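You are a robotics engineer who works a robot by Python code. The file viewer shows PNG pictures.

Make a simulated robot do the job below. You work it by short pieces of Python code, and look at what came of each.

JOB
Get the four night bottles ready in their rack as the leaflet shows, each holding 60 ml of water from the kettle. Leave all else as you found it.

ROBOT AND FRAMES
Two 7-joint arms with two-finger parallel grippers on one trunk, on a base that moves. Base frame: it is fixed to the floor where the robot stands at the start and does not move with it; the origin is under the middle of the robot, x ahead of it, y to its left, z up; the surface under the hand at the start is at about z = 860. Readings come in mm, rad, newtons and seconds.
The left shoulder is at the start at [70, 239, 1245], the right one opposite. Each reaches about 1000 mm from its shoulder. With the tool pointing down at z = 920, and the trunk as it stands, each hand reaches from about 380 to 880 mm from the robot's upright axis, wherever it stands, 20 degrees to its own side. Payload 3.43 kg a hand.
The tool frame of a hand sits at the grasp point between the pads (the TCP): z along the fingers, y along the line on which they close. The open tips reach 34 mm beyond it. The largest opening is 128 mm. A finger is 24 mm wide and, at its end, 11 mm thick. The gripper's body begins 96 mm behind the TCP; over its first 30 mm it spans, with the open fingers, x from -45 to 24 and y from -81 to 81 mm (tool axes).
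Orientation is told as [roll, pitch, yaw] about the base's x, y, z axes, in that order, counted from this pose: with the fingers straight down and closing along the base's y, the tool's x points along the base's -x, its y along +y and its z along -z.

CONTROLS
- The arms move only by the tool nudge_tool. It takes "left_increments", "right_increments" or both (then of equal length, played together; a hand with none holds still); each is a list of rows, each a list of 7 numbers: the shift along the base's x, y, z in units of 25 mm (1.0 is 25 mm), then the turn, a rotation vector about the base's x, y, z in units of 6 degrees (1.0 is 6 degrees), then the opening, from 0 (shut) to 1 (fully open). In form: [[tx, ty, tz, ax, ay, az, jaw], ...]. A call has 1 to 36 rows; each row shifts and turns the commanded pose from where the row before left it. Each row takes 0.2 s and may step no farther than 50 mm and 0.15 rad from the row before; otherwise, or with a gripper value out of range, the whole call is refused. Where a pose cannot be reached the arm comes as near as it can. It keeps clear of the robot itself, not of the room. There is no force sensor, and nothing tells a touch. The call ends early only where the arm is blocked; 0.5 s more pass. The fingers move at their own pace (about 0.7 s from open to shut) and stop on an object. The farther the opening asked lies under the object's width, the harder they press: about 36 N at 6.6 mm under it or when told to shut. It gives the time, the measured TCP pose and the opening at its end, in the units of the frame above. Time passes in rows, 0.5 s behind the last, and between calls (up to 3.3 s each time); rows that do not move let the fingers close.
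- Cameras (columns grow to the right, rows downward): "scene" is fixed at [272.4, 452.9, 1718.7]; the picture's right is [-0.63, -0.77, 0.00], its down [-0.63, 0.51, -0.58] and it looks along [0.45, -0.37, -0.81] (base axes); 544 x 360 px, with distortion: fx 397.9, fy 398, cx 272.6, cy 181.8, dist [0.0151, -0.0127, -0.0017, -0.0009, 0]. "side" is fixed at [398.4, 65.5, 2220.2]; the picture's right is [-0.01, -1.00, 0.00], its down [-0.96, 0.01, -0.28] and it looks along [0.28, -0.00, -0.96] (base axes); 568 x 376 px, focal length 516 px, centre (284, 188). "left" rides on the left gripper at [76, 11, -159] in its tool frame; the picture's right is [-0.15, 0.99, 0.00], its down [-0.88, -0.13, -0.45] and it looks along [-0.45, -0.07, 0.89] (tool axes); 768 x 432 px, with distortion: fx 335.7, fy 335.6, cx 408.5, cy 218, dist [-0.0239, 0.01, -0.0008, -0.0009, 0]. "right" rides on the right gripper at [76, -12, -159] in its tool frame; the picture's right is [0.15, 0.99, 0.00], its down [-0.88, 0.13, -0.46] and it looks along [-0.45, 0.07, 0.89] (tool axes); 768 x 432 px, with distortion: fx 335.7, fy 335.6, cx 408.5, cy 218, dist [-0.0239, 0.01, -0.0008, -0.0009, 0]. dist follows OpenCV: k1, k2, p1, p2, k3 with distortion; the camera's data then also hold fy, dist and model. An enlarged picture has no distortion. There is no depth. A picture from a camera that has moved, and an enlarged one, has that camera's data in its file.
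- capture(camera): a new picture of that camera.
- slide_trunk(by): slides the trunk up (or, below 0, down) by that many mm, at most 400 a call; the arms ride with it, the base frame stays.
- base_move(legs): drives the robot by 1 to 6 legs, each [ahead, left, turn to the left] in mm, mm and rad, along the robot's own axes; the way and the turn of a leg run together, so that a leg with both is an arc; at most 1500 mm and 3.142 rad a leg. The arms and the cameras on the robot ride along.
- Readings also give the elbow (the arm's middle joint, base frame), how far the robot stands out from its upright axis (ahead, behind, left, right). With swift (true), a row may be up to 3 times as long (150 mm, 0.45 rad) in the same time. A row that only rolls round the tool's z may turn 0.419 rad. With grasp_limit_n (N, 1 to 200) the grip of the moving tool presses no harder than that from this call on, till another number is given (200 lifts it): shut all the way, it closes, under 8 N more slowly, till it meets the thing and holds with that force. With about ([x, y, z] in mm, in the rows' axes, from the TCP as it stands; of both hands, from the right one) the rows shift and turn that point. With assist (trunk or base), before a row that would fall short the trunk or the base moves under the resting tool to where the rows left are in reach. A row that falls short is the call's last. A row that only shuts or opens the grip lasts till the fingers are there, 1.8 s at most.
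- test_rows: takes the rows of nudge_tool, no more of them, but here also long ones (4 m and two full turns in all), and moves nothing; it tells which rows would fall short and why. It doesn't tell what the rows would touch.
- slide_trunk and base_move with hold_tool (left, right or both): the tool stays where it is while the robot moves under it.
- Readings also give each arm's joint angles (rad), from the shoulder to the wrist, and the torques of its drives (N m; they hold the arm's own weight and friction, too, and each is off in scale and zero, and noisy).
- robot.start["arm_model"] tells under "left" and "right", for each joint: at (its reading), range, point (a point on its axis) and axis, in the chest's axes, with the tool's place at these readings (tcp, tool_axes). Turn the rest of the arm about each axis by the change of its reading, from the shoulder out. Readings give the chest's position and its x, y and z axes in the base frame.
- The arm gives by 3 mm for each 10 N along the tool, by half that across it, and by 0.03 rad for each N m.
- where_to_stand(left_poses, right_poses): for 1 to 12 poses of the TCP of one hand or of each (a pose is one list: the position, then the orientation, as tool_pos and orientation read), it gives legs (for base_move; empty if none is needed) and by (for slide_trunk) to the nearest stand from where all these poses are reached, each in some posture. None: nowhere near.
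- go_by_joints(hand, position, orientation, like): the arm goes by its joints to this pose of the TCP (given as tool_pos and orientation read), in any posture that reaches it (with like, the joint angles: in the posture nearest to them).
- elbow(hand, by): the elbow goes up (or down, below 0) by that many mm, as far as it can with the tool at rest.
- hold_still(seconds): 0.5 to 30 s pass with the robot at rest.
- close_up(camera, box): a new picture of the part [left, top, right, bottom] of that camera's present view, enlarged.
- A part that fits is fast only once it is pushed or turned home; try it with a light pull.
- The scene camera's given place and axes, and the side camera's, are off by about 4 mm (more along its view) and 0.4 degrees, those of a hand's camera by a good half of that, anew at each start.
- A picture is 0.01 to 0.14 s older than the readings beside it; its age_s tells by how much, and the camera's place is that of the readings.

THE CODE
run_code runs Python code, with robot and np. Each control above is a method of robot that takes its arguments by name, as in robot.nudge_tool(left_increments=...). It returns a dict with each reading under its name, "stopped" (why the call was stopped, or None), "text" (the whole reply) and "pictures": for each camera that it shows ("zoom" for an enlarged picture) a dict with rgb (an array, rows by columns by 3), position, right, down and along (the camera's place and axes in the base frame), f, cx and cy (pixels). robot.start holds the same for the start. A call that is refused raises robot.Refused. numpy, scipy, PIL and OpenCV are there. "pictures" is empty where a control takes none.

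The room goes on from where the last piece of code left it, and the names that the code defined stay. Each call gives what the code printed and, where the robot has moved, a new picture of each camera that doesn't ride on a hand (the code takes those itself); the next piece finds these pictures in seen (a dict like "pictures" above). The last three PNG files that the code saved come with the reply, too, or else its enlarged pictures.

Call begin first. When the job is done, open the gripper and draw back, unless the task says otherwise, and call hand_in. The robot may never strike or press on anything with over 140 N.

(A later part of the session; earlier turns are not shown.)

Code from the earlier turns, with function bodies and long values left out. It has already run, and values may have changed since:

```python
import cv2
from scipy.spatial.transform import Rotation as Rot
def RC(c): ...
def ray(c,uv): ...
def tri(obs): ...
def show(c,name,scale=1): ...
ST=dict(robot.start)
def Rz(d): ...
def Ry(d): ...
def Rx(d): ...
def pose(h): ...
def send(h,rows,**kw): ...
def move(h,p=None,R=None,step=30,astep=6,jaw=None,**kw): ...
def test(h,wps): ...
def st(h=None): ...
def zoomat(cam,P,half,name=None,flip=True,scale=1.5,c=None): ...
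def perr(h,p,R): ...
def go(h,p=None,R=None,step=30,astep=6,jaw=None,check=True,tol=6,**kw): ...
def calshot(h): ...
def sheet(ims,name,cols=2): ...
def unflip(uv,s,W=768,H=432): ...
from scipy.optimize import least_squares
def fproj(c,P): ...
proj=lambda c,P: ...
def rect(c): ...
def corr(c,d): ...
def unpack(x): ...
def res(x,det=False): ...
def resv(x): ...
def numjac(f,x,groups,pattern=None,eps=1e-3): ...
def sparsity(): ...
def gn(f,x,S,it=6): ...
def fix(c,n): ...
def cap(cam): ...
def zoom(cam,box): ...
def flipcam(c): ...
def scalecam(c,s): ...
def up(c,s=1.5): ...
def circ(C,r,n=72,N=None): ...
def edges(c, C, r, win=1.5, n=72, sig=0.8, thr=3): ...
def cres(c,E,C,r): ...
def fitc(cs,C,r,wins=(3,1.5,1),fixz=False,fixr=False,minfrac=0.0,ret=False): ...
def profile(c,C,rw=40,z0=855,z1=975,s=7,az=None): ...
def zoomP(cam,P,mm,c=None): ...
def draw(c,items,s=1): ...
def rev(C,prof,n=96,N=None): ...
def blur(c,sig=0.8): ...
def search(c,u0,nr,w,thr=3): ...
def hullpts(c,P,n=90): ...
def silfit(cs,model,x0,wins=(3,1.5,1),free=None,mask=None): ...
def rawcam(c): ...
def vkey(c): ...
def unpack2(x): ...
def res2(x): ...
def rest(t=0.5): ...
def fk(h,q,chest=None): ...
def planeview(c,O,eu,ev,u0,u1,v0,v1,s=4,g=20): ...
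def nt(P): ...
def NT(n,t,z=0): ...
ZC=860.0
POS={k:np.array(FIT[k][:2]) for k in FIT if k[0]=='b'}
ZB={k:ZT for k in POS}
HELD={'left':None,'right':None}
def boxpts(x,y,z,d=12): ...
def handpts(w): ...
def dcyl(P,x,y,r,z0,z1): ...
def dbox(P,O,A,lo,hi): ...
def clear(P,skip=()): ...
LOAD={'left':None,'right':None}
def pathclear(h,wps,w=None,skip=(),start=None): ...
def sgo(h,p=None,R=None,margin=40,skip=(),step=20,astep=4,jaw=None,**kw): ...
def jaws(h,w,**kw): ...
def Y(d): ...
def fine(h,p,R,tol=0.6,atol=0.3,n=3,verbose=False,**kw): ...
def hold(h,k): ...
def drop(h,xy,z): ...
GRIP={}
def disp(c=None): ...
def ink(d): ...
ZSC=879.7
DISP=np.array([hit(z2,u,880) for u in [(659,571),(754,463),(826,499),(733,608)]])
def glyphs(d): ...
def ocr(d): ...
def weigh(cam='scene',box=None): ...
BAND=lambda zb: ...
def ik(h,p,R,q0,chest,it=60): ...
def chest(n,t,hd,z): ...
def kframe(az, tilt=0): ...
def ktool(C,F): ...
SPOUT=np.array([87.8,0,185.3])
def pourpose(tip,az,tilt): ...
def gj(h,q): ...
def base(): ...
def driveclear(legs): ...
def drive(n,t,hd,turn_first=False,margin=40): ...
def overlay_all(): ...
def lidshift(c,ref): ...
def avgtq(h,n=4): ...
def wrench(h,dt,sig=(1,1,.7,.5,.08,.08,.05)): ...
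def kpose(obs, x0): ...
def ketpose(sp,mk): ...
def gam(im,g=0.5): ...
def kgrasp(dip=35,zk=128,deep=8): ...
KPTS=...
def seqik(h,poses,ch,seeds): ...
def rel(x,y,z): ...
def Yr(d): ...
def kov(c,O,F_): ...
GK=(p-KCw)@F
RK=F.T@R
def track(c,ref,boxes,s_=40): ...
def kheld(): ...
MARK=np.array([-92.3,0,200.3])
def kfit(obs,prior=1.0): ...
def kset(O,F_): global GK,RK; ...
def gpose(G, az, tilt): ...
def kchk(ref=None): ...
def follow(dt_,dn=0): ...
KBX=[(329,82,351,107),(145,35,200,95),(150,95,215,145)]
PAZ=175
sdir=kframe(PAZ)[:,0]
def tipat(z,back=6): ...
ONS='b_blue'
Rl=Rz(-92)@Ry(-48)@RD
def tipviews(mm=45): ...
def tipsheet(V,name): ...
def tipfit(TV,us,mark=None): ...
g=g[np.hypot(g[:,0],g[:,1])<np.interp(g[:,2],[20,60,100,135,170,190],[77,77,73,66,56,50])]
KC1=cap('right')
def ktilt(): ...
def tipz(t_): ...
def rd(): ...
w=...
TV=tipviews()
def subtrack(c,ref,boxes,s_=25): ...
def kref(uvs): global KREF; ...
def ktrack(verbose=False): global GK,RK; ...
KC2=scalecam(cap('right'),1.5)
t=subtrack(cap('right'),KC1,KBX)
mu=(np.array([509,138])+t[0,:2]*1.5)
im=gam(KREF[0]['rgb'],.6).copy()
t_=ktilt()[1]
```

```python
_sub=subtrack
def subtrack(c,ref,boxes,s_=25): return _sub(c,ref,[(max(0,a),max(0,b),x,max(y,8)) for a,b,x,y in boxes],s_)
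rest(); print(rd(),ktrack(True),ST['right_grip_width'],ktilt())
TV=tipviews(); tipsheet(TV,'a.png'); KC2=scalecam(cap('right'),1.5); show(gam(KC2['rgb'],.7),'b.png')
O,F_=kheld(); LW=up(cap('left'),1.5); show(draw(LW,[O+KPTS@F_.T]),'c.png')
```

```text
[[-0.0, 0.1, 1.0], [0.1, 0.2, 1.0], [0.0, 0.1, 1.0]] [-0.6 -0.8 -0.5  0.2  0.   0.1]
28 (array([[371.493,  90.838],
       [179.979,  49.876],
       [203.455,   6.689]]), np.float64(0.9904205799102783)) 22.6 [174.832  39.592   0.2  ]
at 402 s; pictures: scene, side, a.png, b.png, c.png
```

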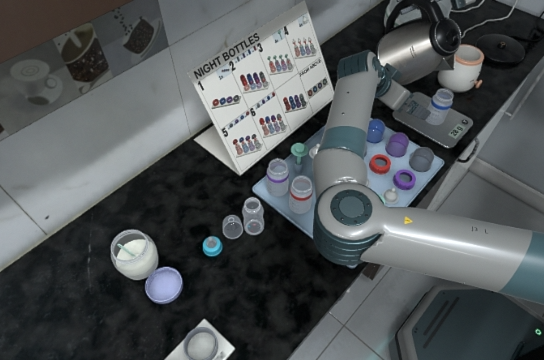

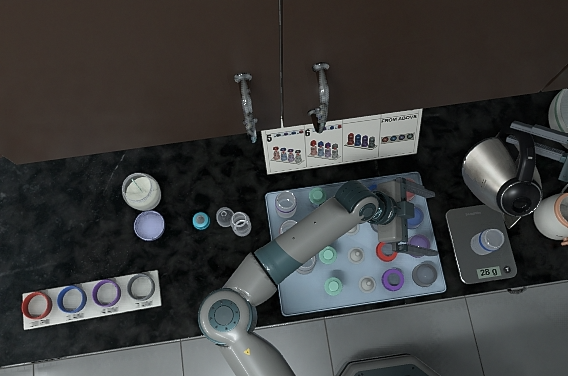

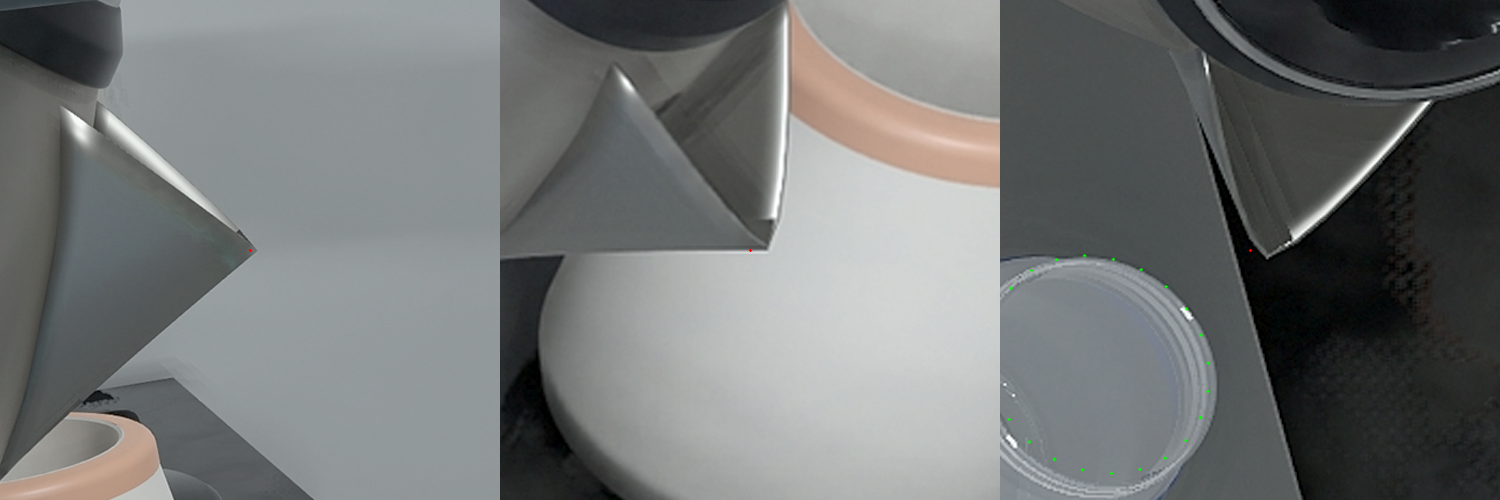

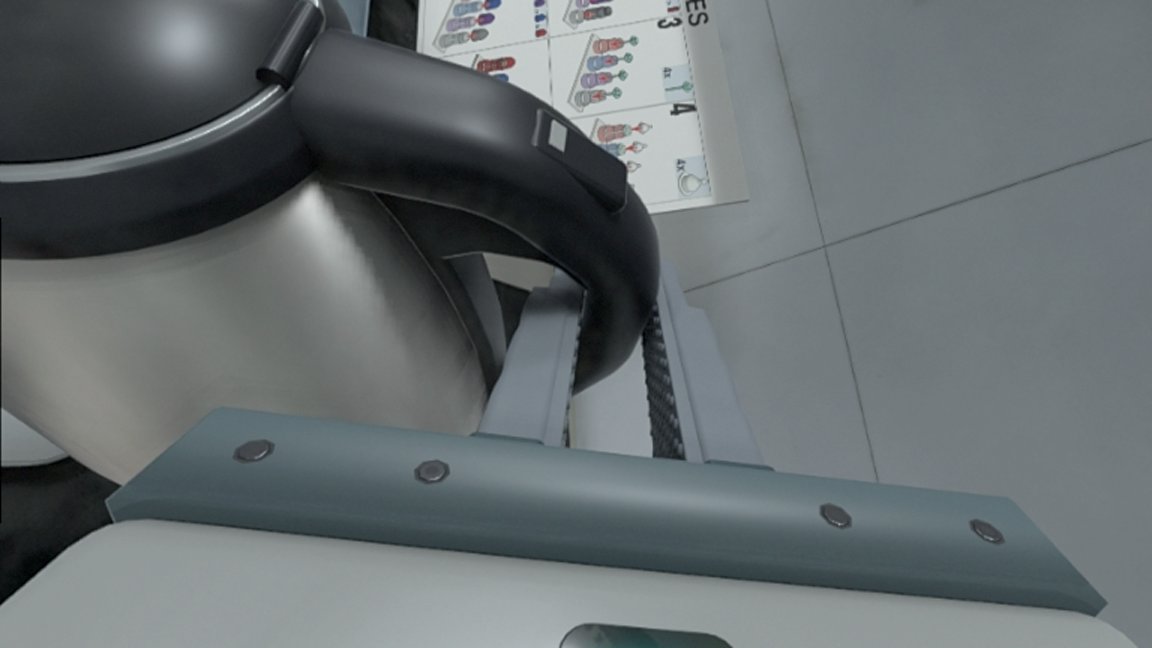

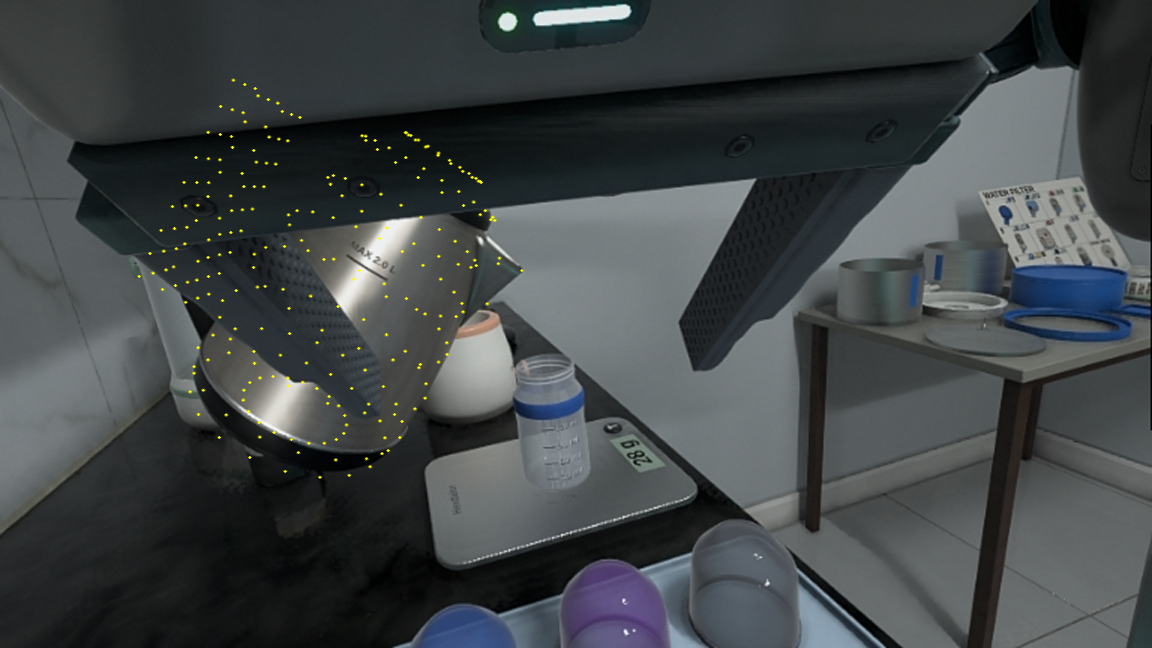

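```python
tipfit(TV,[(257,250),(268,250),(267,258)],(KC2,(557,136)))
kref([(371.5,90.8),(180,50),(203,12)]); KC1=cap('right')
def tipz(t_): return float(np.interp(t_,[20,32,40,45,50,55,60,90],[1190,1080,1035,1015,1003,997,994,993]))
print(pathclear('right',[pourpose(tipat(tipz(t_)),PAZ,t_) for t_ in (40,45,50,55,60,70)],23))
def tilt(d,n=1):
    # turn the kettle about its spout tip by d degrees (more tilt above 0)
    O,F_=kheld(); p,R=pose('right'); ax=kframe(PAZ)[:,1]
    return send('right',[list(np.r_[0,0,0,ax*d/n/6,0])]*n,about=[float(x) for x in O+F_@SPOUT-p])
t_=ktilt()[1]; LOG=[]
for i in range(30):
    t_+=1.0; move('right',*pourpose(tipat(tipz(t_)),PAZ,t_),step=8,astep=1.5); w=rd()
    O,F_=kheld(); print(round(t_,1),ktilt().round(1),(O+F_@SPOUT-tipat(tipz(t_))).round(1),w,ST['right_grip_width'],ST['clock'])
    if w!=28 or t_>52: break
if w!=28:
    LW=up(cap('left'),1.5); show(LW,'b.png'); tilt(-4); print(rd()); rest(1); print(rd())
print(ktrack(True)); TV=tipviews(); tipsheet(TV,'a.png')
```

```text
tip (array([ 632.745, -452.115, 1050.36 ]), [array([-0.1, -0.2]), array([-1.2, -0.1]), array([0.6, 1. ])])
kettle in hand: change [ 1.2 -0.2 -0.4  0.4 -0.3  1. ] res mm [-0.2 -0.5 -0.4 -0.4 -0.  -0.1 -1.  -0.1]
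az,tilt,roll [176.1  39.3   1.4] spout [ 632.9 -451.8 1050.9]
[('b_blue', 16.2), ('counter', 33.7), ('scale', 35.0), ('cream', 38.0)]
40.3 [175.6  40.4   0.5] [ 2.3 -0.8 -0.5] 28 22.6 403.4
41.3 [174.8  41.2  -0.1] [-1.2 -1.3 -0.2] 28 22.6 404.1
42.3 [175.   42.2   0.1] [0.4 0.9 0.5] 28 22.9 404.7
43.3 [174.6  43.4  -0.3] [-0.4  0.4  0.4] 28 22.8 405.4
44.3 [175.3  44.5  -0. ] [ 2.1 -1.1 -1.3] 28 22.9 406.0
45.3 [175.2  45.1   0.4] [-1.4 -0.2  0.4] 28 22.8 406.6
46.3 [174.8  46.4  -0.2] [-0.4  1.9  0.3] 28 23.0 407.3
47.3 [174.7  47.4  -0.2] [ 0.2  0.1 -1.3] 28 23.0 408.0
48.3 [175.   48.1   0.1] [-0.2  0.7  1.6] 28 23.0 408.7
49.3 [175.8  49.4   0.3] [ 1.3 -3.7 -0.1] 28 23.0 409.4
50.3 [174.8  50.4  -0.2] [-1.1  1.3 -0.4] 28 23.0 410.3
51.3 [174.1  51.4  -0.6] [1.  2.2 0. ] 28 23.0 410.9
52.3 [175.6  52.3   0.4] [-1.  -2.  -1.1] 28 22.8 411.5
[[-0.0, 0.1, 1.0], [0.2, 0.9, 0.8], [0.3, 1.0, 0.9]] [ 0.1  0.5  0.7 -0.1  0.   0. ]
(array([[371.493,  90.928],
       [180.217,  50.867],
       [203.311,  13.036]]), np.float64(0.8488364815711975))
at 412 s; pictures: scene, side, a.png
```

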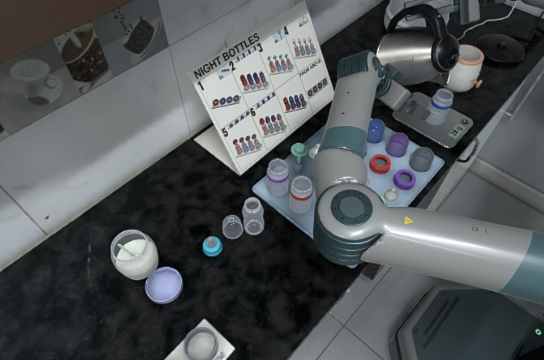

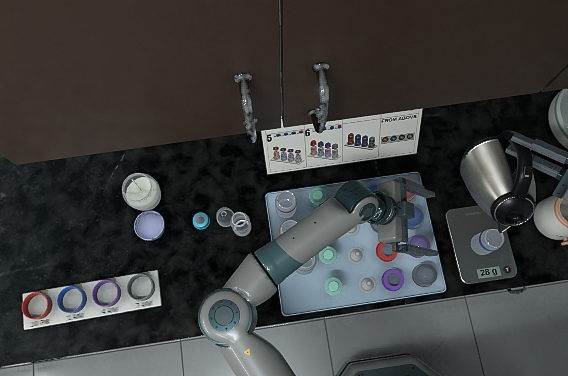

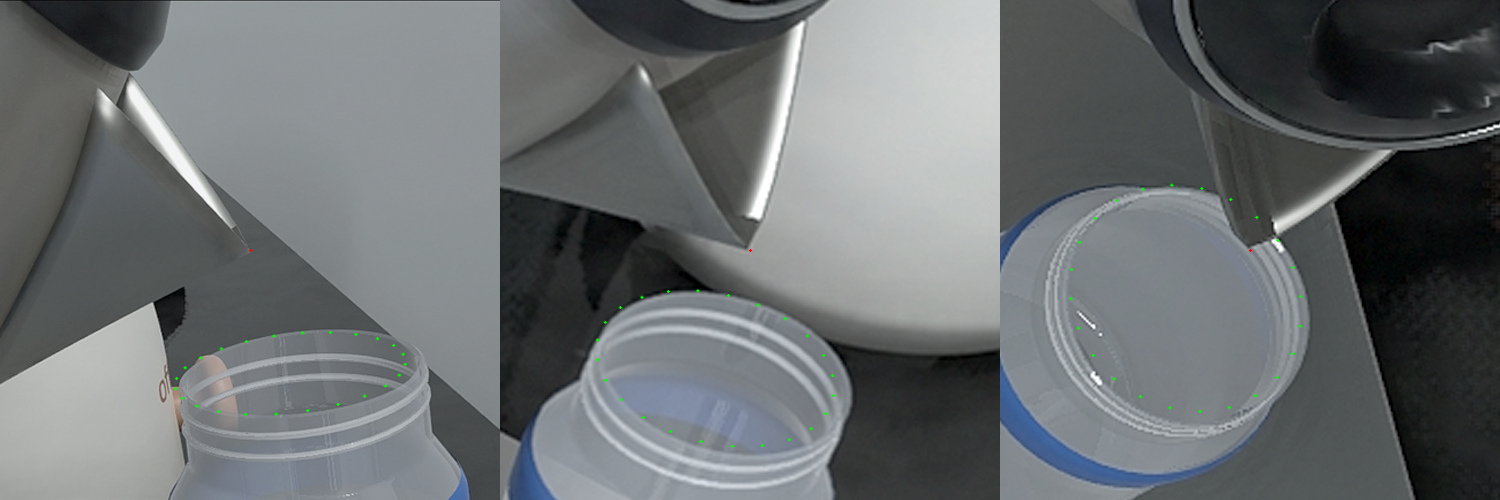

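```python
POS['b_blue']=np.array([626.7,-449.7])
def tipat(z,back=5): return np.r_[POS[ONS],z]-sdir*back
def aim(t_):
    # tilt to t_, with only half of the position error corrected, so that the hand does not hunt
    p1,R1=pourpose(tipat(tipz(t_)),PAZ,t_); p0,R0_=pourpose(tipat(tipz(AIM[0])),PAZ,AIM[0]); e,a=perr('right',p0,R0_)
    d=(p1-p0)+0.35*e; rv=np.degrees(Rot.from_matrix(R1@R0_.T).as_rotvec())+0.35*a; AIM[0]=t_
    return send('right',[list(np.r_[d/25,rv/6,0])])
AIM=[t_]
for i in range(30):
    aim(AIM[0]+0.7); w=rd()
    O,F_=kheld(); print(round(AIM[0],1),ktilt().round(1),(O+F_@SPOUT-tipat(tipz(AIM[0]))).round(1),w,ST['right_grip_width'],ST['clock'])
    if w!=28 or AIM[0]>70: break
TV=tipviews(); tipsheet(TV,'a.png'); T0=AIM[0]
if w!=28:
    print(rd()); aim(AIM[0]-3); print(rd()); rest(1); print(rd())
print(ktrack(True)); TV=tipviews(); tipsheet(TV,'b.png')
```

```text
53.0 [175.2  53.   -0.1] [ 0.6 -1.7  1.1] 28 23.1 412.2
53.7 [175.1  53.6   0.4] [-0.2 -0.2 -0.5] 28 23.1 412.9
54.4 [175.3  54.6  -0.1] [ 1.  -0.5 -0.7] 28 22.7 413.7
55.1 [175.1  55.    0.3] [-0.5 -0.9  1.2] 28 22.7 414.5
55.8 [175.   55.9   0.2] [0.  0.4 0.8] 28 22.7 415.3
56.5 [174.6  56.3  -0.3] [-0.5  1.4  0.2] 28 22.7 415.8
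57.2 [174.9  57.4  -0. ] [ 0.1  1.1 -1.7] 28 22.7 416.4
57.9 [174.6  58.1  -0.3] [-0.8  0.8 -0.9] 28 22.7 417.2
58.6 [175.7  58.7   0.6] [ 1.2 -0.9 -0.1] 28 22.7 417.8
59.3 [175.4  59.1   0.1] [-1.3 -0.6  0.4] 28 22.7 418.6
60.0 [175.3  60.    0.1] [ 0.6 -2.2  0.9] 28 22.7 419.5
60.7 [175.4  60.7   0.1] [-0.7 -1.7 -0.3] 28 23.1 420.1
61.4 [174.9  61.4   0.1] [-0.2  0.8 -0.3] 28 23.1 420.8
62.1 [175.   62.2   0.2] [ 0.8 -0.2 -1. ] 28 23.1 421.4
62.8 [175.7  62.8   0.5] [-0.4 -0.9  1.4] 28 23.1 422.1
63.5 [174.3  63.8  -0.5] [ 1.2  0.8 -0.7] 29 23.1 422.8
30
30
30
[[0.9, 0.6, 0.9], [1.5, 1.2, 0.7], [1.2, 1.4, 0.8]] [ 1.  -0.   1.2 -0.1 -0.3  0.5]
(array([[372.419,  91.412],
       [181.469,  51.223],
       [204.174,  13.391]]), np.float64(0.71412193775177))
at 427 s; pictures: scene, side, a.png, b.png
```

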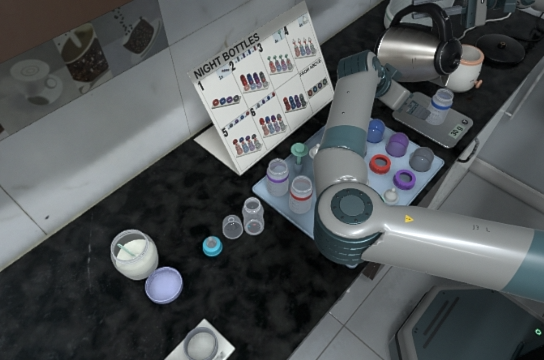

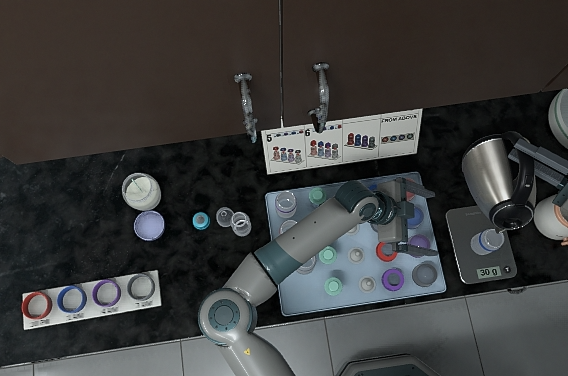

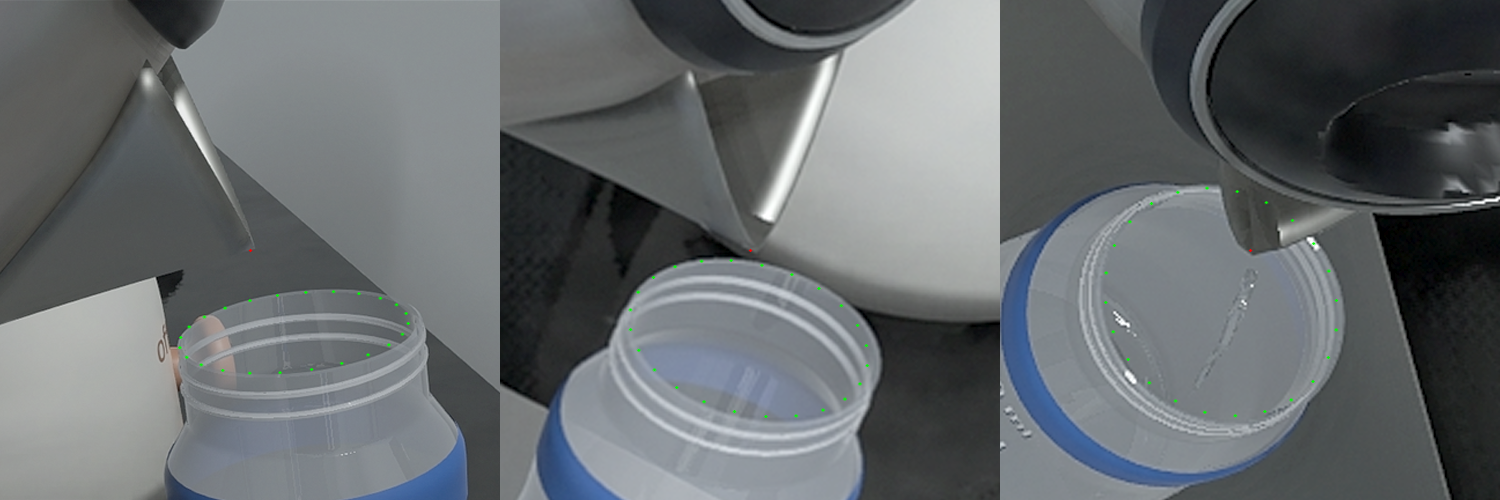

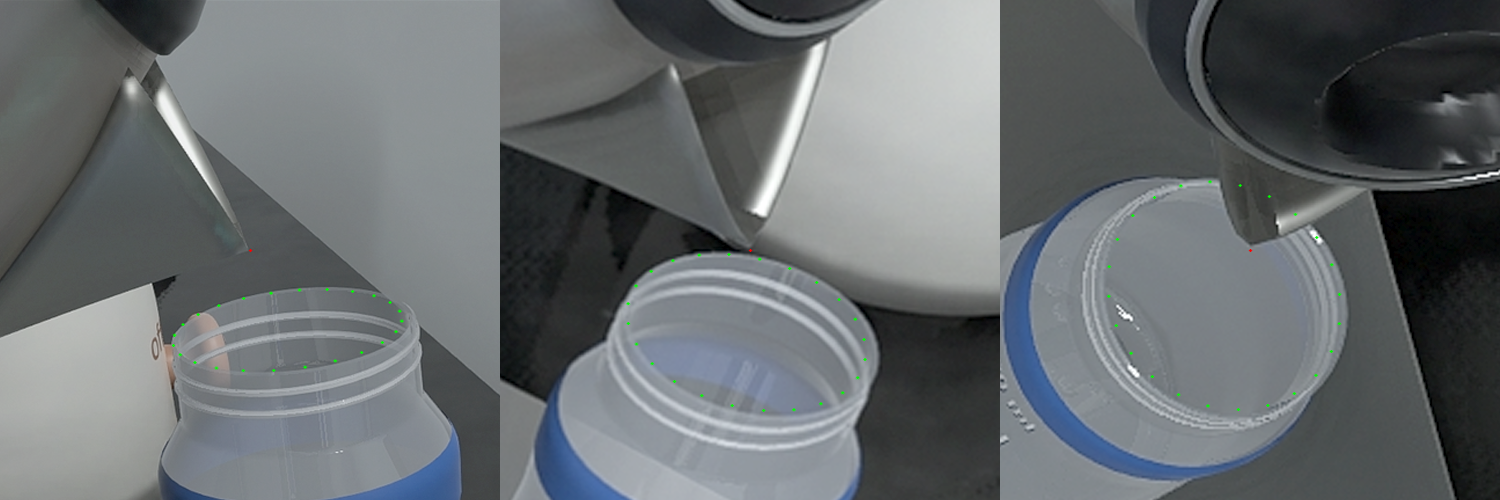

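```python
def pour(target,start,stop_short=1.0,maxit=90,tmax=None):
    tmax=tmax or start+5; log=[]; w=rd(); w0=w
    try:
        if start-0.8>AIM[0]: aim(start-0.8)
        for i in range(maxit):
            w=rd(); tm=ST['clock']
            if w is None or (log and (w<log[-1][1]-2 or w>log[-1][1]+15)): print('odd reading',w); break
            log.append((tm,w,round(AIM[0],2)))
            j=max(0,len(log)-3); rate=(w-log[j][1])/(tm-log[j][0]) if len(log)>1 else 0
            rem=target-w
            if rem-rate*0.6<=stop_short: break
            want=np.clip(rem/4.5,0.7,3.5)
            d=np.clip(0.12*(want-rate)+0.02*rate,-0.4,0.3)
            if rate<0.3: d=0.25 if rem>6 else 0.15
            if AIM[0]+d>tmax: print('tilt limit'); break
            aim(AIM[0]+d)
    finally:
        last=AIM[0]; aim(AIM[0]-3)
    rest(1.5); w=rd(); print([(round(a-log[0][0],1),b,c) for a,b,c in log]); print('now',w,'last tilt',round(last,2),'grip',ST['right_grip_width']); return w,last
w,last=pour(88,63.3,stop_short=3)
TV=tipviews(); tipsheet(TV,'a.png'); show(up(zoomP('left',[*POS[ONS],925],75),1.5),'b.png')
```

```text
[(0.0, 30, 62.5), (0.8, 30, 62.75), (1.4, 30, 63.0), (2.1, 30, 63.25), (2.7, 31, 63.5), (3.2, 32, np.float64(63.8)), (3.7, 36, np.float64(64.04)), (4.3, 39, np.float64(63.96)), (4.9, 39, np.float64(63.74)), (5.2, 39, np.float64(63.91)), (6.1, 41, np.float64(64.16)), (7.2, 46, np.float64(64.42)), (7.6, 47, np.float64(64.49)), (8.3, 49, np.float64(64.51)), (9.0, 50, np.float64(64.65)), (9.4, 51, np.float64(64.86)), (10.1, 50, np.float64(65.1)), (10.9, 55, np.float64(65.35)), (11.8, 60, np.float64(65.5)), (12.8, 68, np.float64(65.33)), (13.5, 72, np.float64(65.07)), (14.3, 74, np.float64(64.78)), (14.5, 74, np.float64(64.75)), (15.1, 74, np.float64(64.93)), (15.7,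 74, np.float64(65.18)), (16.4, 75, np.float64(65.43)), (17.0, 75, np.float64(65.7)), (17.8, 78, np.float64(65.97)), (18.5, 81, np.float64(66.02)), (19.3, 86, np.float64(65.81))]
now 87 last tilt 65.81 grip 23.1
at 453 s; pictures: scene, side, a.png, b.png
```

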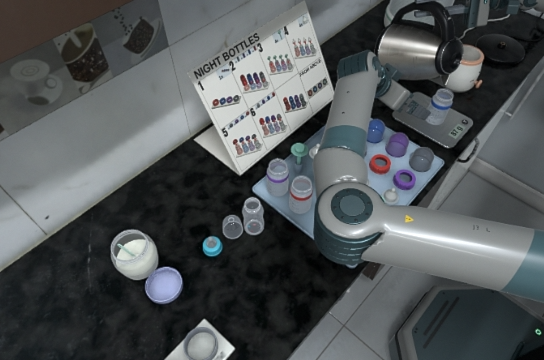

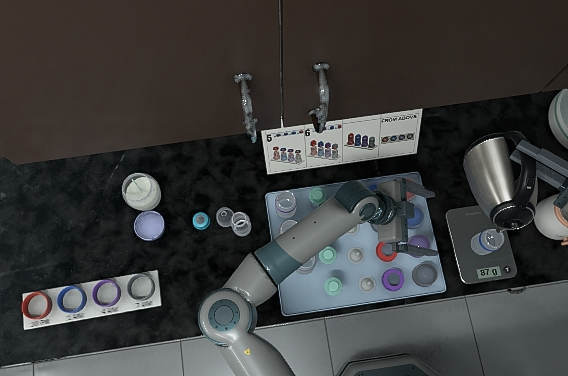

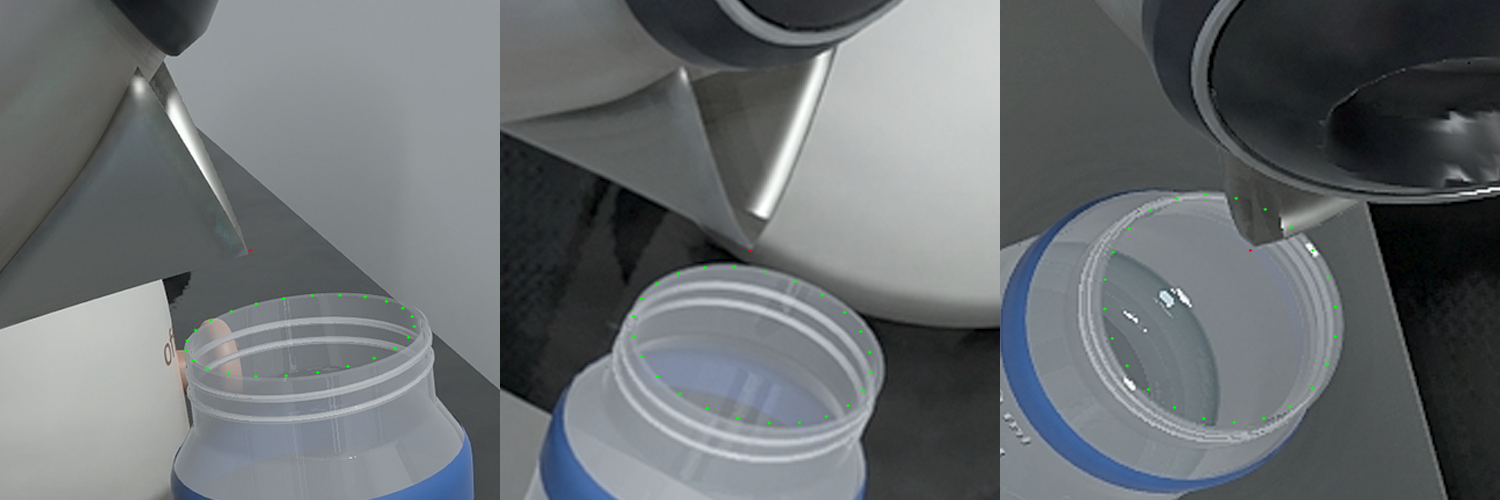

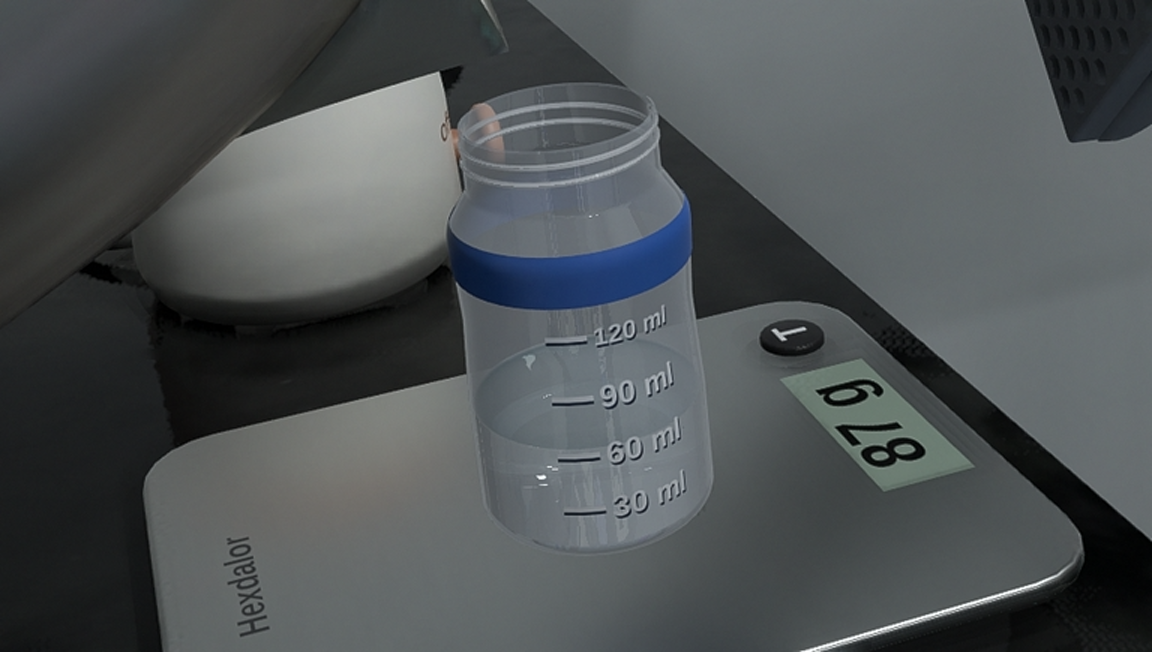

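```python
WATER={'b_blue':59}
from scipy.spatial import cKDTree
def cloud(h,p=None,R=None,w=None):
    if p is None: p,R=pose(h)
    HP=handpts(w or ST[h+'_grip_width']); HP=HP if LOAD[h] is None else np.vstack([HP,LOAD[h]]); return p+HP@R.T
def mutual(pl,pr): return round(float(cKDTree(cloud('right',*pr)).query(cloud('left',*pl,w=76))[0].min()))
UP=pourpose(tipat(1060)+[15,0,0],PAZ,52); UP2=pourpose(tipat(1125)+[5,-60,0],PAZ,50); PARK=pourpose(tipat(1125)+[-25,-190,0],PAZ,50)
print(test('right',[UP,UP2,PARK]),pathclear('right',[UP,UP2,PARK],23))
for ya in (-38,-60,-82):
    print(ya,[mutual((np.r_[POS['b_blue'],z_],Y(ya)),PARK) for z_ in (962,1100)],test('left',[([620,-300,1100],Y(ya)),([*POS['b_blue'],1100],None),([*POS['b_blue'],962],None)]))
for k in ['b_grey','b_red','b_purple']:
    print(k,[(ya,pathclear('left',[([*POS[k],948],None)],74,(k,'tray','counter'),start=(np.r_[POS[k],1050],Y(ya)))[0]) for ya in range(-90,90,15)])
```

```text
every row is in reach [('b_blue', 16.9), ('warmer', 48.5), ('cream', 50.4), ('steril', 60.5)]
-38 [85, 85] every row is in reach
-60 [92, 96] every row is in reach
-82 [100, 100] every row is in reach
b_grey [(-90, ('b_red', 7.5)), (-75, ('b_red', 4.8)), (-60, ('b_red', 5.8)), (-45, ('b_red', 5.5)), (-30, ('v2', 1.8)), (-15, ('v2', -10.3)), (0, ('v2', -13.3)), (15, ('v2', -13.4)), (30, ('v2', -12.0)), (45, ('v2', -0.2)), (60, ('v2', 10.4)), (75, ('b_red', 16.3))]
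b_red [(-90, ('b_purple', -0.1)), (-75, ('b_purple', 0.1)), (-60, ('b_purple', 0.9)), (-45, ('b_grey', 5.5)), (-30, ('b_grey', 12.0)), (-15, ('v1', 9.3)), (0, ('v1', 7.9)), (15, ('v1', 8.0)), (30, ('v1', 9.2)), (45, ('v1', 18.2)), (60, ('b_purple', 9.6)), (75, ('b_purple', 1.2))]
b_purple [(-90, ('b_red', -0.1)), (-75, ('b_red', 0.1)), (-60, ('b_red', 0.9)), (-45, ('b_red', 9.0)), (-30, ('v0', 18.8)), (-15, ('v0', 9.4)), (0, ('v0', 7.8)), (15, ('v0', 8.0)), (30, ('v0', 9.0)), (45, ('v0', 17.9)), (60, ('b_red', 9.6)), (75, ('b_red', 1.2))]
at 453 s; pictures: scene, side
```

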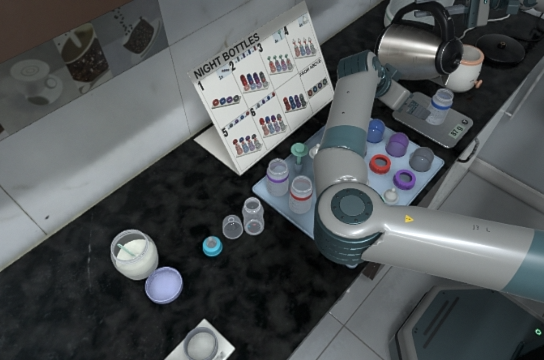

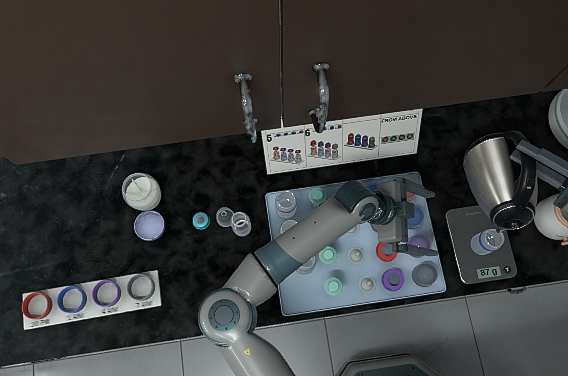

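```python
def locate_bottle(h,k,name=None):
    rest(); c=cap(h); z=zoomP(h,[*POS[k],ZB[k]+75],55,c)
    x,i=silfit([z],BAND(ZB[k]),POS[k],wins=(4,2,1))
    if name: show(draw(up(z,1),[BAND(ZB[k])(x)[::3]]),name)
    print(k,'seen at',x.round(1),'moved',(x-POS[k]).round(1),i)
    if np.linalg.norm(x-POS[k])>6 or i[0][1]<0.5: raise RuntimeError('bottle not where expected')
    POS[k]=x; return x
def pick_bottle(h,k,ya,name=None,margin=4):
    R=Y(ya); zb=ZB[k]
    sgo(h,[*POS[k],zb+175],R,margin=25,step=15,jaw=74/128.2); x=locate_bottle(h,k,name)
    sgo(h,[*x,zb+140],R,margin=margin,skip=(k,),step=10); fine(h,np.r_[x,zb+140],R,tol=1.3,atol=.5,n=2)
    sgo(h,[*x,zb+83],R,margin=margin,skip=(k,),step=8); e=fine(h,np.r_[x,zb+83],R,tol=1.3,atol=.5,n=2)
    jaws(h,0,grasp_limit_n=18); rest(); w=ST[h+'_grip_width']; print('grip',w,e[0].round(1))
    if not 52<w<57: raise RuntimeError('bad grip')
    hold(h,k); p,R=pose(h)
    sgo(h,p+[0,0,15],R,margin=margin,skip=('tray','counter','scale'),step=6)
    sgo(h,[p[0],p[1],1100],R,margin=margin,skip=('tray','counter','scale'),step=14)
def put_bottle(h,xy,z,ya,margin=4,skip=()):
    R=Y(ya); k=HELD[h]; sk=('tray','counter','scale')+tuple(skip)
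    sgo(h,[xy[0],xy[1],1100],R,margin=35,step=18)
    P=np.array([xy[0],xy[1],z+GRIP[h]+10]); sgo(h,P,R,margin=margin,skip=sk,step=14); fine(h,P,R,tol=1.3,atol=.5,n=2)
    P[2]-=10.3; go(h,P,R,step=3); e=perr(h,P,R); print('put',k,e[0].round(1))
    jaws(h,74); rest(); p,R=pose(h); drop(h,p,z)
    sgo(h,p+[0,0,95],R,margin=margin-2,skip=sk+(k,),step=12)
def park():
    sgo('right',*UP,margin=10,step=8,astep=1.5); sgo('right',*UP2,margin=30,step=10,astep=1.5); sgo('right',*PARK,margin=30,step=10,astep=1.5); print('parked',ST['right_grip_width'],ktilt().round(1))
park(); print(rd())
sgo('left',[620,-300,1110],Y(-60),step=15)
pick_bottle('left','b_blue',-60,'a.png'); print('scale',rd())
SPOT={'b_blue':(485,245),'b_purple':(578,262),'b_red':(585,150),'b_grey':(495,135)}
put_bottle('left',SPOT['b_blue'],ZC,-40); locate_bottle('left','b_blue','b.png'); show(weigh()[2],'c.png',1.5)
```

```text
parked 22.8 [174.9  49.9   0.1]
87
b_blue seen at [ 627.1 -451.6] moved [ 0.4 -1.9] [(79, 0.86)]
grip 54.8 [0.1 0.3 1.1]
scale 0
put b_blue [ 0.   1.1 -2.4]
b_blue seen at [485.1 244.9] moved [0.5 0.4] [(80, 0.79)]
at 497 s; pictures: scene, side, a.png, b.png, c.png
```

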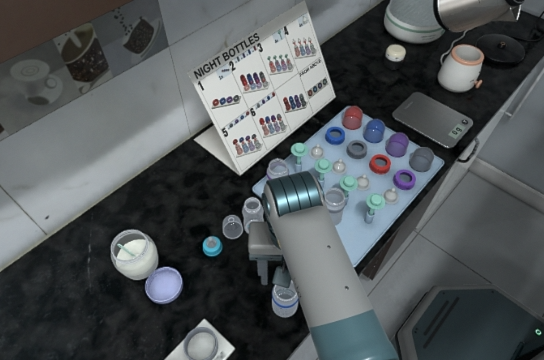

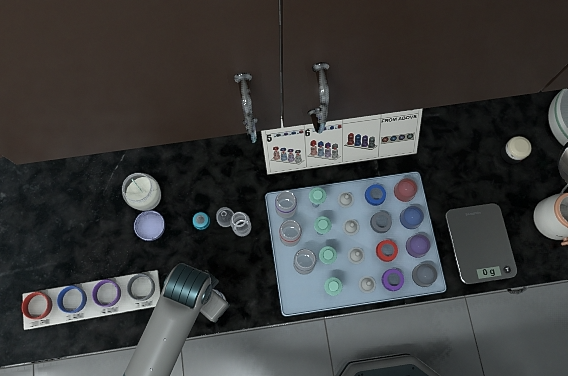

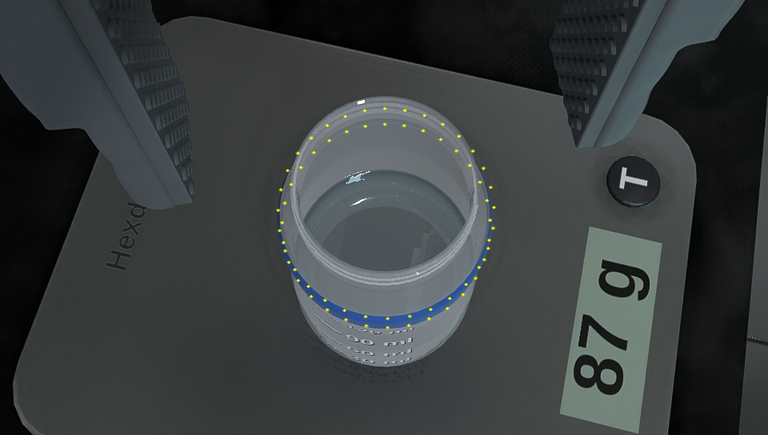

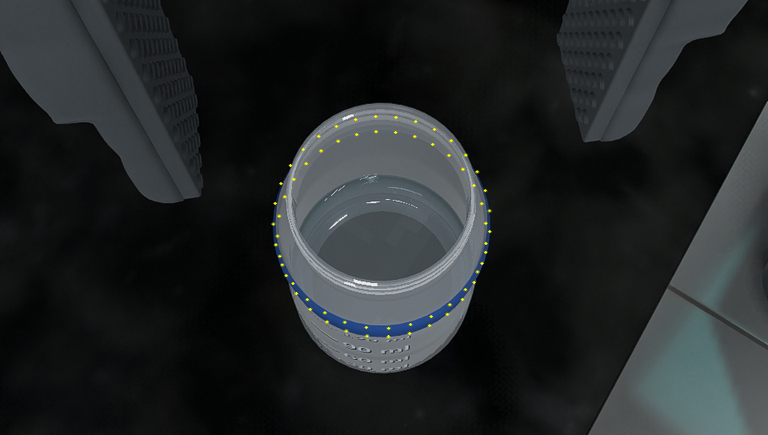

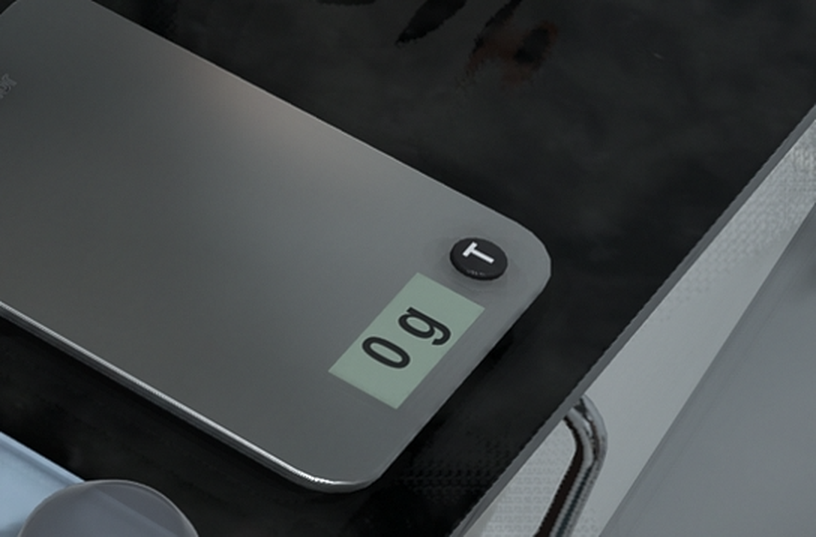

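```python
KZ0=860.; ZC=861.8; ZB['b_blue']=ZC
SPXY=np.array([627.,-451.])
def load_scale(k,ya):
    global ONS
    p,R=pose('left'); sgo('left',[p[0],p[1],1070],R,margin=25)
    sgo('left',[*POS[k],1070],Y(ya),margin=40)
    pick_bottle('left',k,ya,'a.png')
    put_bottle('left',SPXY,ZSC,-60); locate_bottle('left',k); ONS=k
    sgo('left',[620,-300,1110],Y(-60),step=15,margin=25); sgo('left',[650,-255,1060],Rl,step=12,jaw=1.0); rest()
    w=rd(); print('empty',k,w); return w
def unpark(t_):
    sgo('right',*UP2,margin=30,step=10,astep=1.5); sgo('right',*pourpose(tipat(1060)+[15,0,0],PAZ,52),margin=30,step=10,astep=1.5)
    sgo('right',*pourpose(tipat(tipz(t_)),PAZ,t_),margin=10,step=6,astep=1); AIM[0]=t_; aim(t_); aim(t_); rest()
    O,F_=kheld(); print('tip error',(O+F_@SPOUT-tipat(tipz(t_))).round(1),ST['right_grip_width'],rd())
E0=load_scale('b_purple',-30); unpark(61); TV=tipviews(); tipsheet(TV,'b.png')
```

```text
b_purple seen at [734.4  57.9] moved [ 1.9 -2.9] [(74, 0.84)]
grip 55.3 [0.5 0.1 0. ]
put b_purple [ 1.2 -1.2  1. ]
b_purple seen at [ 626.6 -451.1] moved [ 0.  -0.9] [(73, 0.82)]
empty b_purple 28
tip error [-0.2  1.2  1.5] 22.8 28
at 547 s; pictures: scene, side, a.png, b.png
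```

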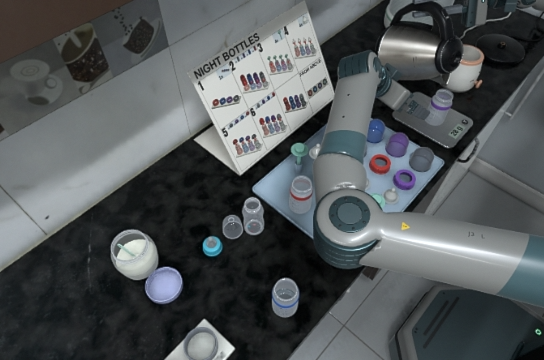

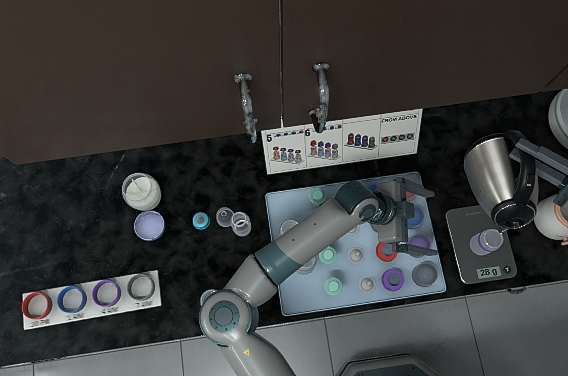

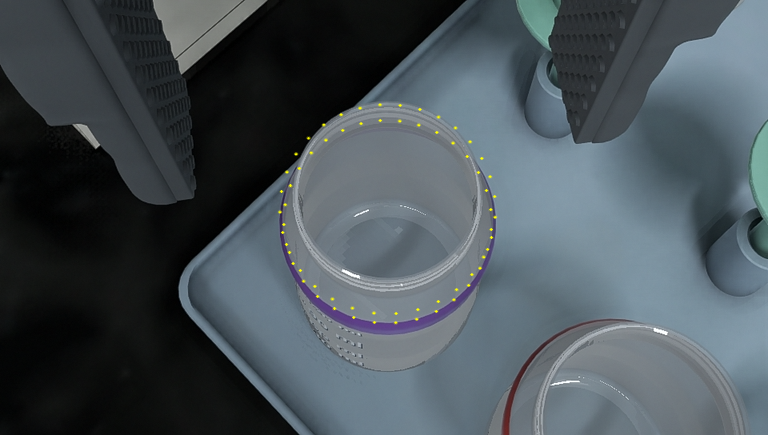

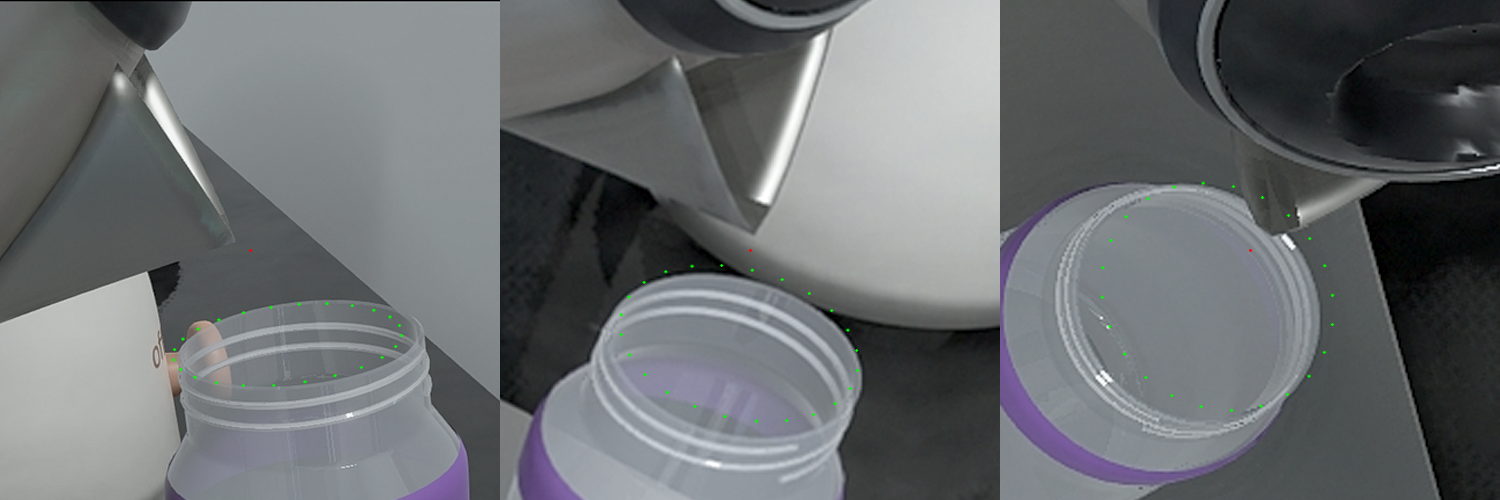

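```python
def curvescore(c,C,curves,rng,stp,N=None,cap_=25):
    im=blur(c,max(0.8,0.22*c['f']/((np.array(C)-c['position'])@RC(c)[2]))); H,W_=im.shape[:2]
    gx=cv2.Sobel(im,cv2.CV_32F,1,0)/8; gy=cv2.Sobel(im,cv2.CV_32F,0,1)/8
    P=[];NR=[];WT=[]; v=(c['position']-np.array(C))[:2]; v/=np.linalg.norm(v); N=np.eye(3) if N is None else N
    for r,z,arc,*wt in curves:
        p=circ(np.array(C)+N[:,2]*z,r,120,N); u=proj(c,p); t=np.roll(u,-1,0)-np.roll(u,1,0); t/=np.linalg.norm(t,axis=1)[:,None]
        cs=((p-p.mean(0))[:,:2]/r)@v; m={'all':cs>-2,'near':cs>-0.15,'far':cs<0.15,'front':cs>0.6}[arc]
        P.append(p[m]); NR.append(np.c_[t[m,1],-t[m,0]]); WT.append(np.full(m.sum(),wt[0] if wt else 1.))
    P=np.vstack(P);NR=np.vstack(NR);WT=np.concatenate(WT); u=proj(c,P); Jx=proj(c,P+[1,0,0])-u; Jy=proj(c,P+[0,1,0])-u
    g=np.arange(-rng,rng+1e-6,stp); DX,DY=np.meshgrid(g,g,indexing='ij')
    U=(u[None]+DX.reshape(-1,1,1)*Jx[None]+DY.reshape(-1,1,1)*Jy[None]).astype(np.float32)
    a=cv2.remap(gx,U[...,0],U[...,1],cv2.INTER_LINEAR); b=cv2.remap(gy,U[...,0],U[...,1],cv2.INTER_LINEAR)
    G=np.linalg.norm(a*NR[None,:,0,None]+b*NR[None,:,1,None],axis=2)
    return g,((np.sqrt(np.minimum(G,cap_))*WT).sum(1)/WT.sum()).reshape(len(g),len(g))
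def curvefit(cs,C,curves,rng=6,stp=0.2,N=None):
    S=0
    for c in cs: g,s_=curvescore(c,C,curves,rng,stp,N); S=S+s_
    i,j=np.unravel_index(S.argmax(),S.shape); far=np.hypot(*np.meshgrid(g-g[i],g-g[j],indexing='ij'))>1.5
    return np.array(C[:2])+[g[i],g[j]],round(float((S[far].max()-np.median(S))/(S.max()-np.median(S))),2)
BCURV=[(27.8,74.7,'near'),(27.8,63.3,'near'),(22.4,97,'far')]
def cpts(C,curves,n=40): return [circ(np.array(C,float)+[0,0,cv[1]],cv[0],n) for cv in curves]
zb_=[zoomP(cam,[*POS[ONS],ZSC+70],55) for cam in('left','scene','side')]
for c in zb_: print(curvefit([c],[*POS[ONS],ZSC],BCURV))
x,q_=curvefit(zb_,[*POS[ONS],ZSC],BCURV); print(x,q_); POS[ONS]=x
def locate_bottle(h,k,name=None):
    rest(); c=cap(h); z=zoomP(h,[*POS[k],ZB[k]+75],55,c)
    x,q_=curvefit([z],[*POS[k],ZB[k]],BCURV,7)
    if name: show(draw(up(z,1),cpts([*x,ZB[k]],BCURV)),name)
    print(k,'seen at',x.round(1),'moved',(x-POS[k]).round(1),q_)
    if np.linalg.norm(x-POS[k])>6.5: raise RuntimeError('bottle not where expected')
    POS[k]=x; return x
uv,q_=ktrack(True); KC2=scalecam(cap('right'),1.5)
tipfit(TV,[(233,242),(254,233),(281,235)],(KC2,(uv[0]+.5)*1.5-.5)); kref(uv)
move('right',*pourpose(tipat(tipz(61)),PAZ,61),step=3,astep=.7); aim(61); aim(61); rest(); TV=tipviews(); tipsheet(TV,'a.png')
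show(np.hstack([draw(up(c,1),cpts([*x,ZSC],BCURV))[:358] for c in zb_]),'b.png')
```

```text
(array([ 624.018, -450.332]), 0.79)
(array([ 624.818, -447.532]), 0.67)
(array([ 625.018, -447.332]), 0.62)
[ 624.818 -447.532] 0.67
[[1.6, 3.0, 0.9], [2.4, 6.4, 0.7], [0.6, 6.0, 0.7]] [-0.2  0.3 -0.7 -1.4  0.8  0.6]
tip (array([ 633.976, -455.867,  995.331]), [array([-0.8,  2. ]), array([ 2.9, -2.9]), array([-2.3,  0.8])])
kettle in hand: change [-0.2  0.   0.1 -0.  -0.8  1. ] res mm [-0.2  0.5  0.5 -0.4 -0.4  0.2  0.1  0. ]
az,tilt,roll [177.1  61.4   0.7] spout [ 634.  -456.   995.2]
at 550 s; pictures: scene, side, a.png, b.png
```

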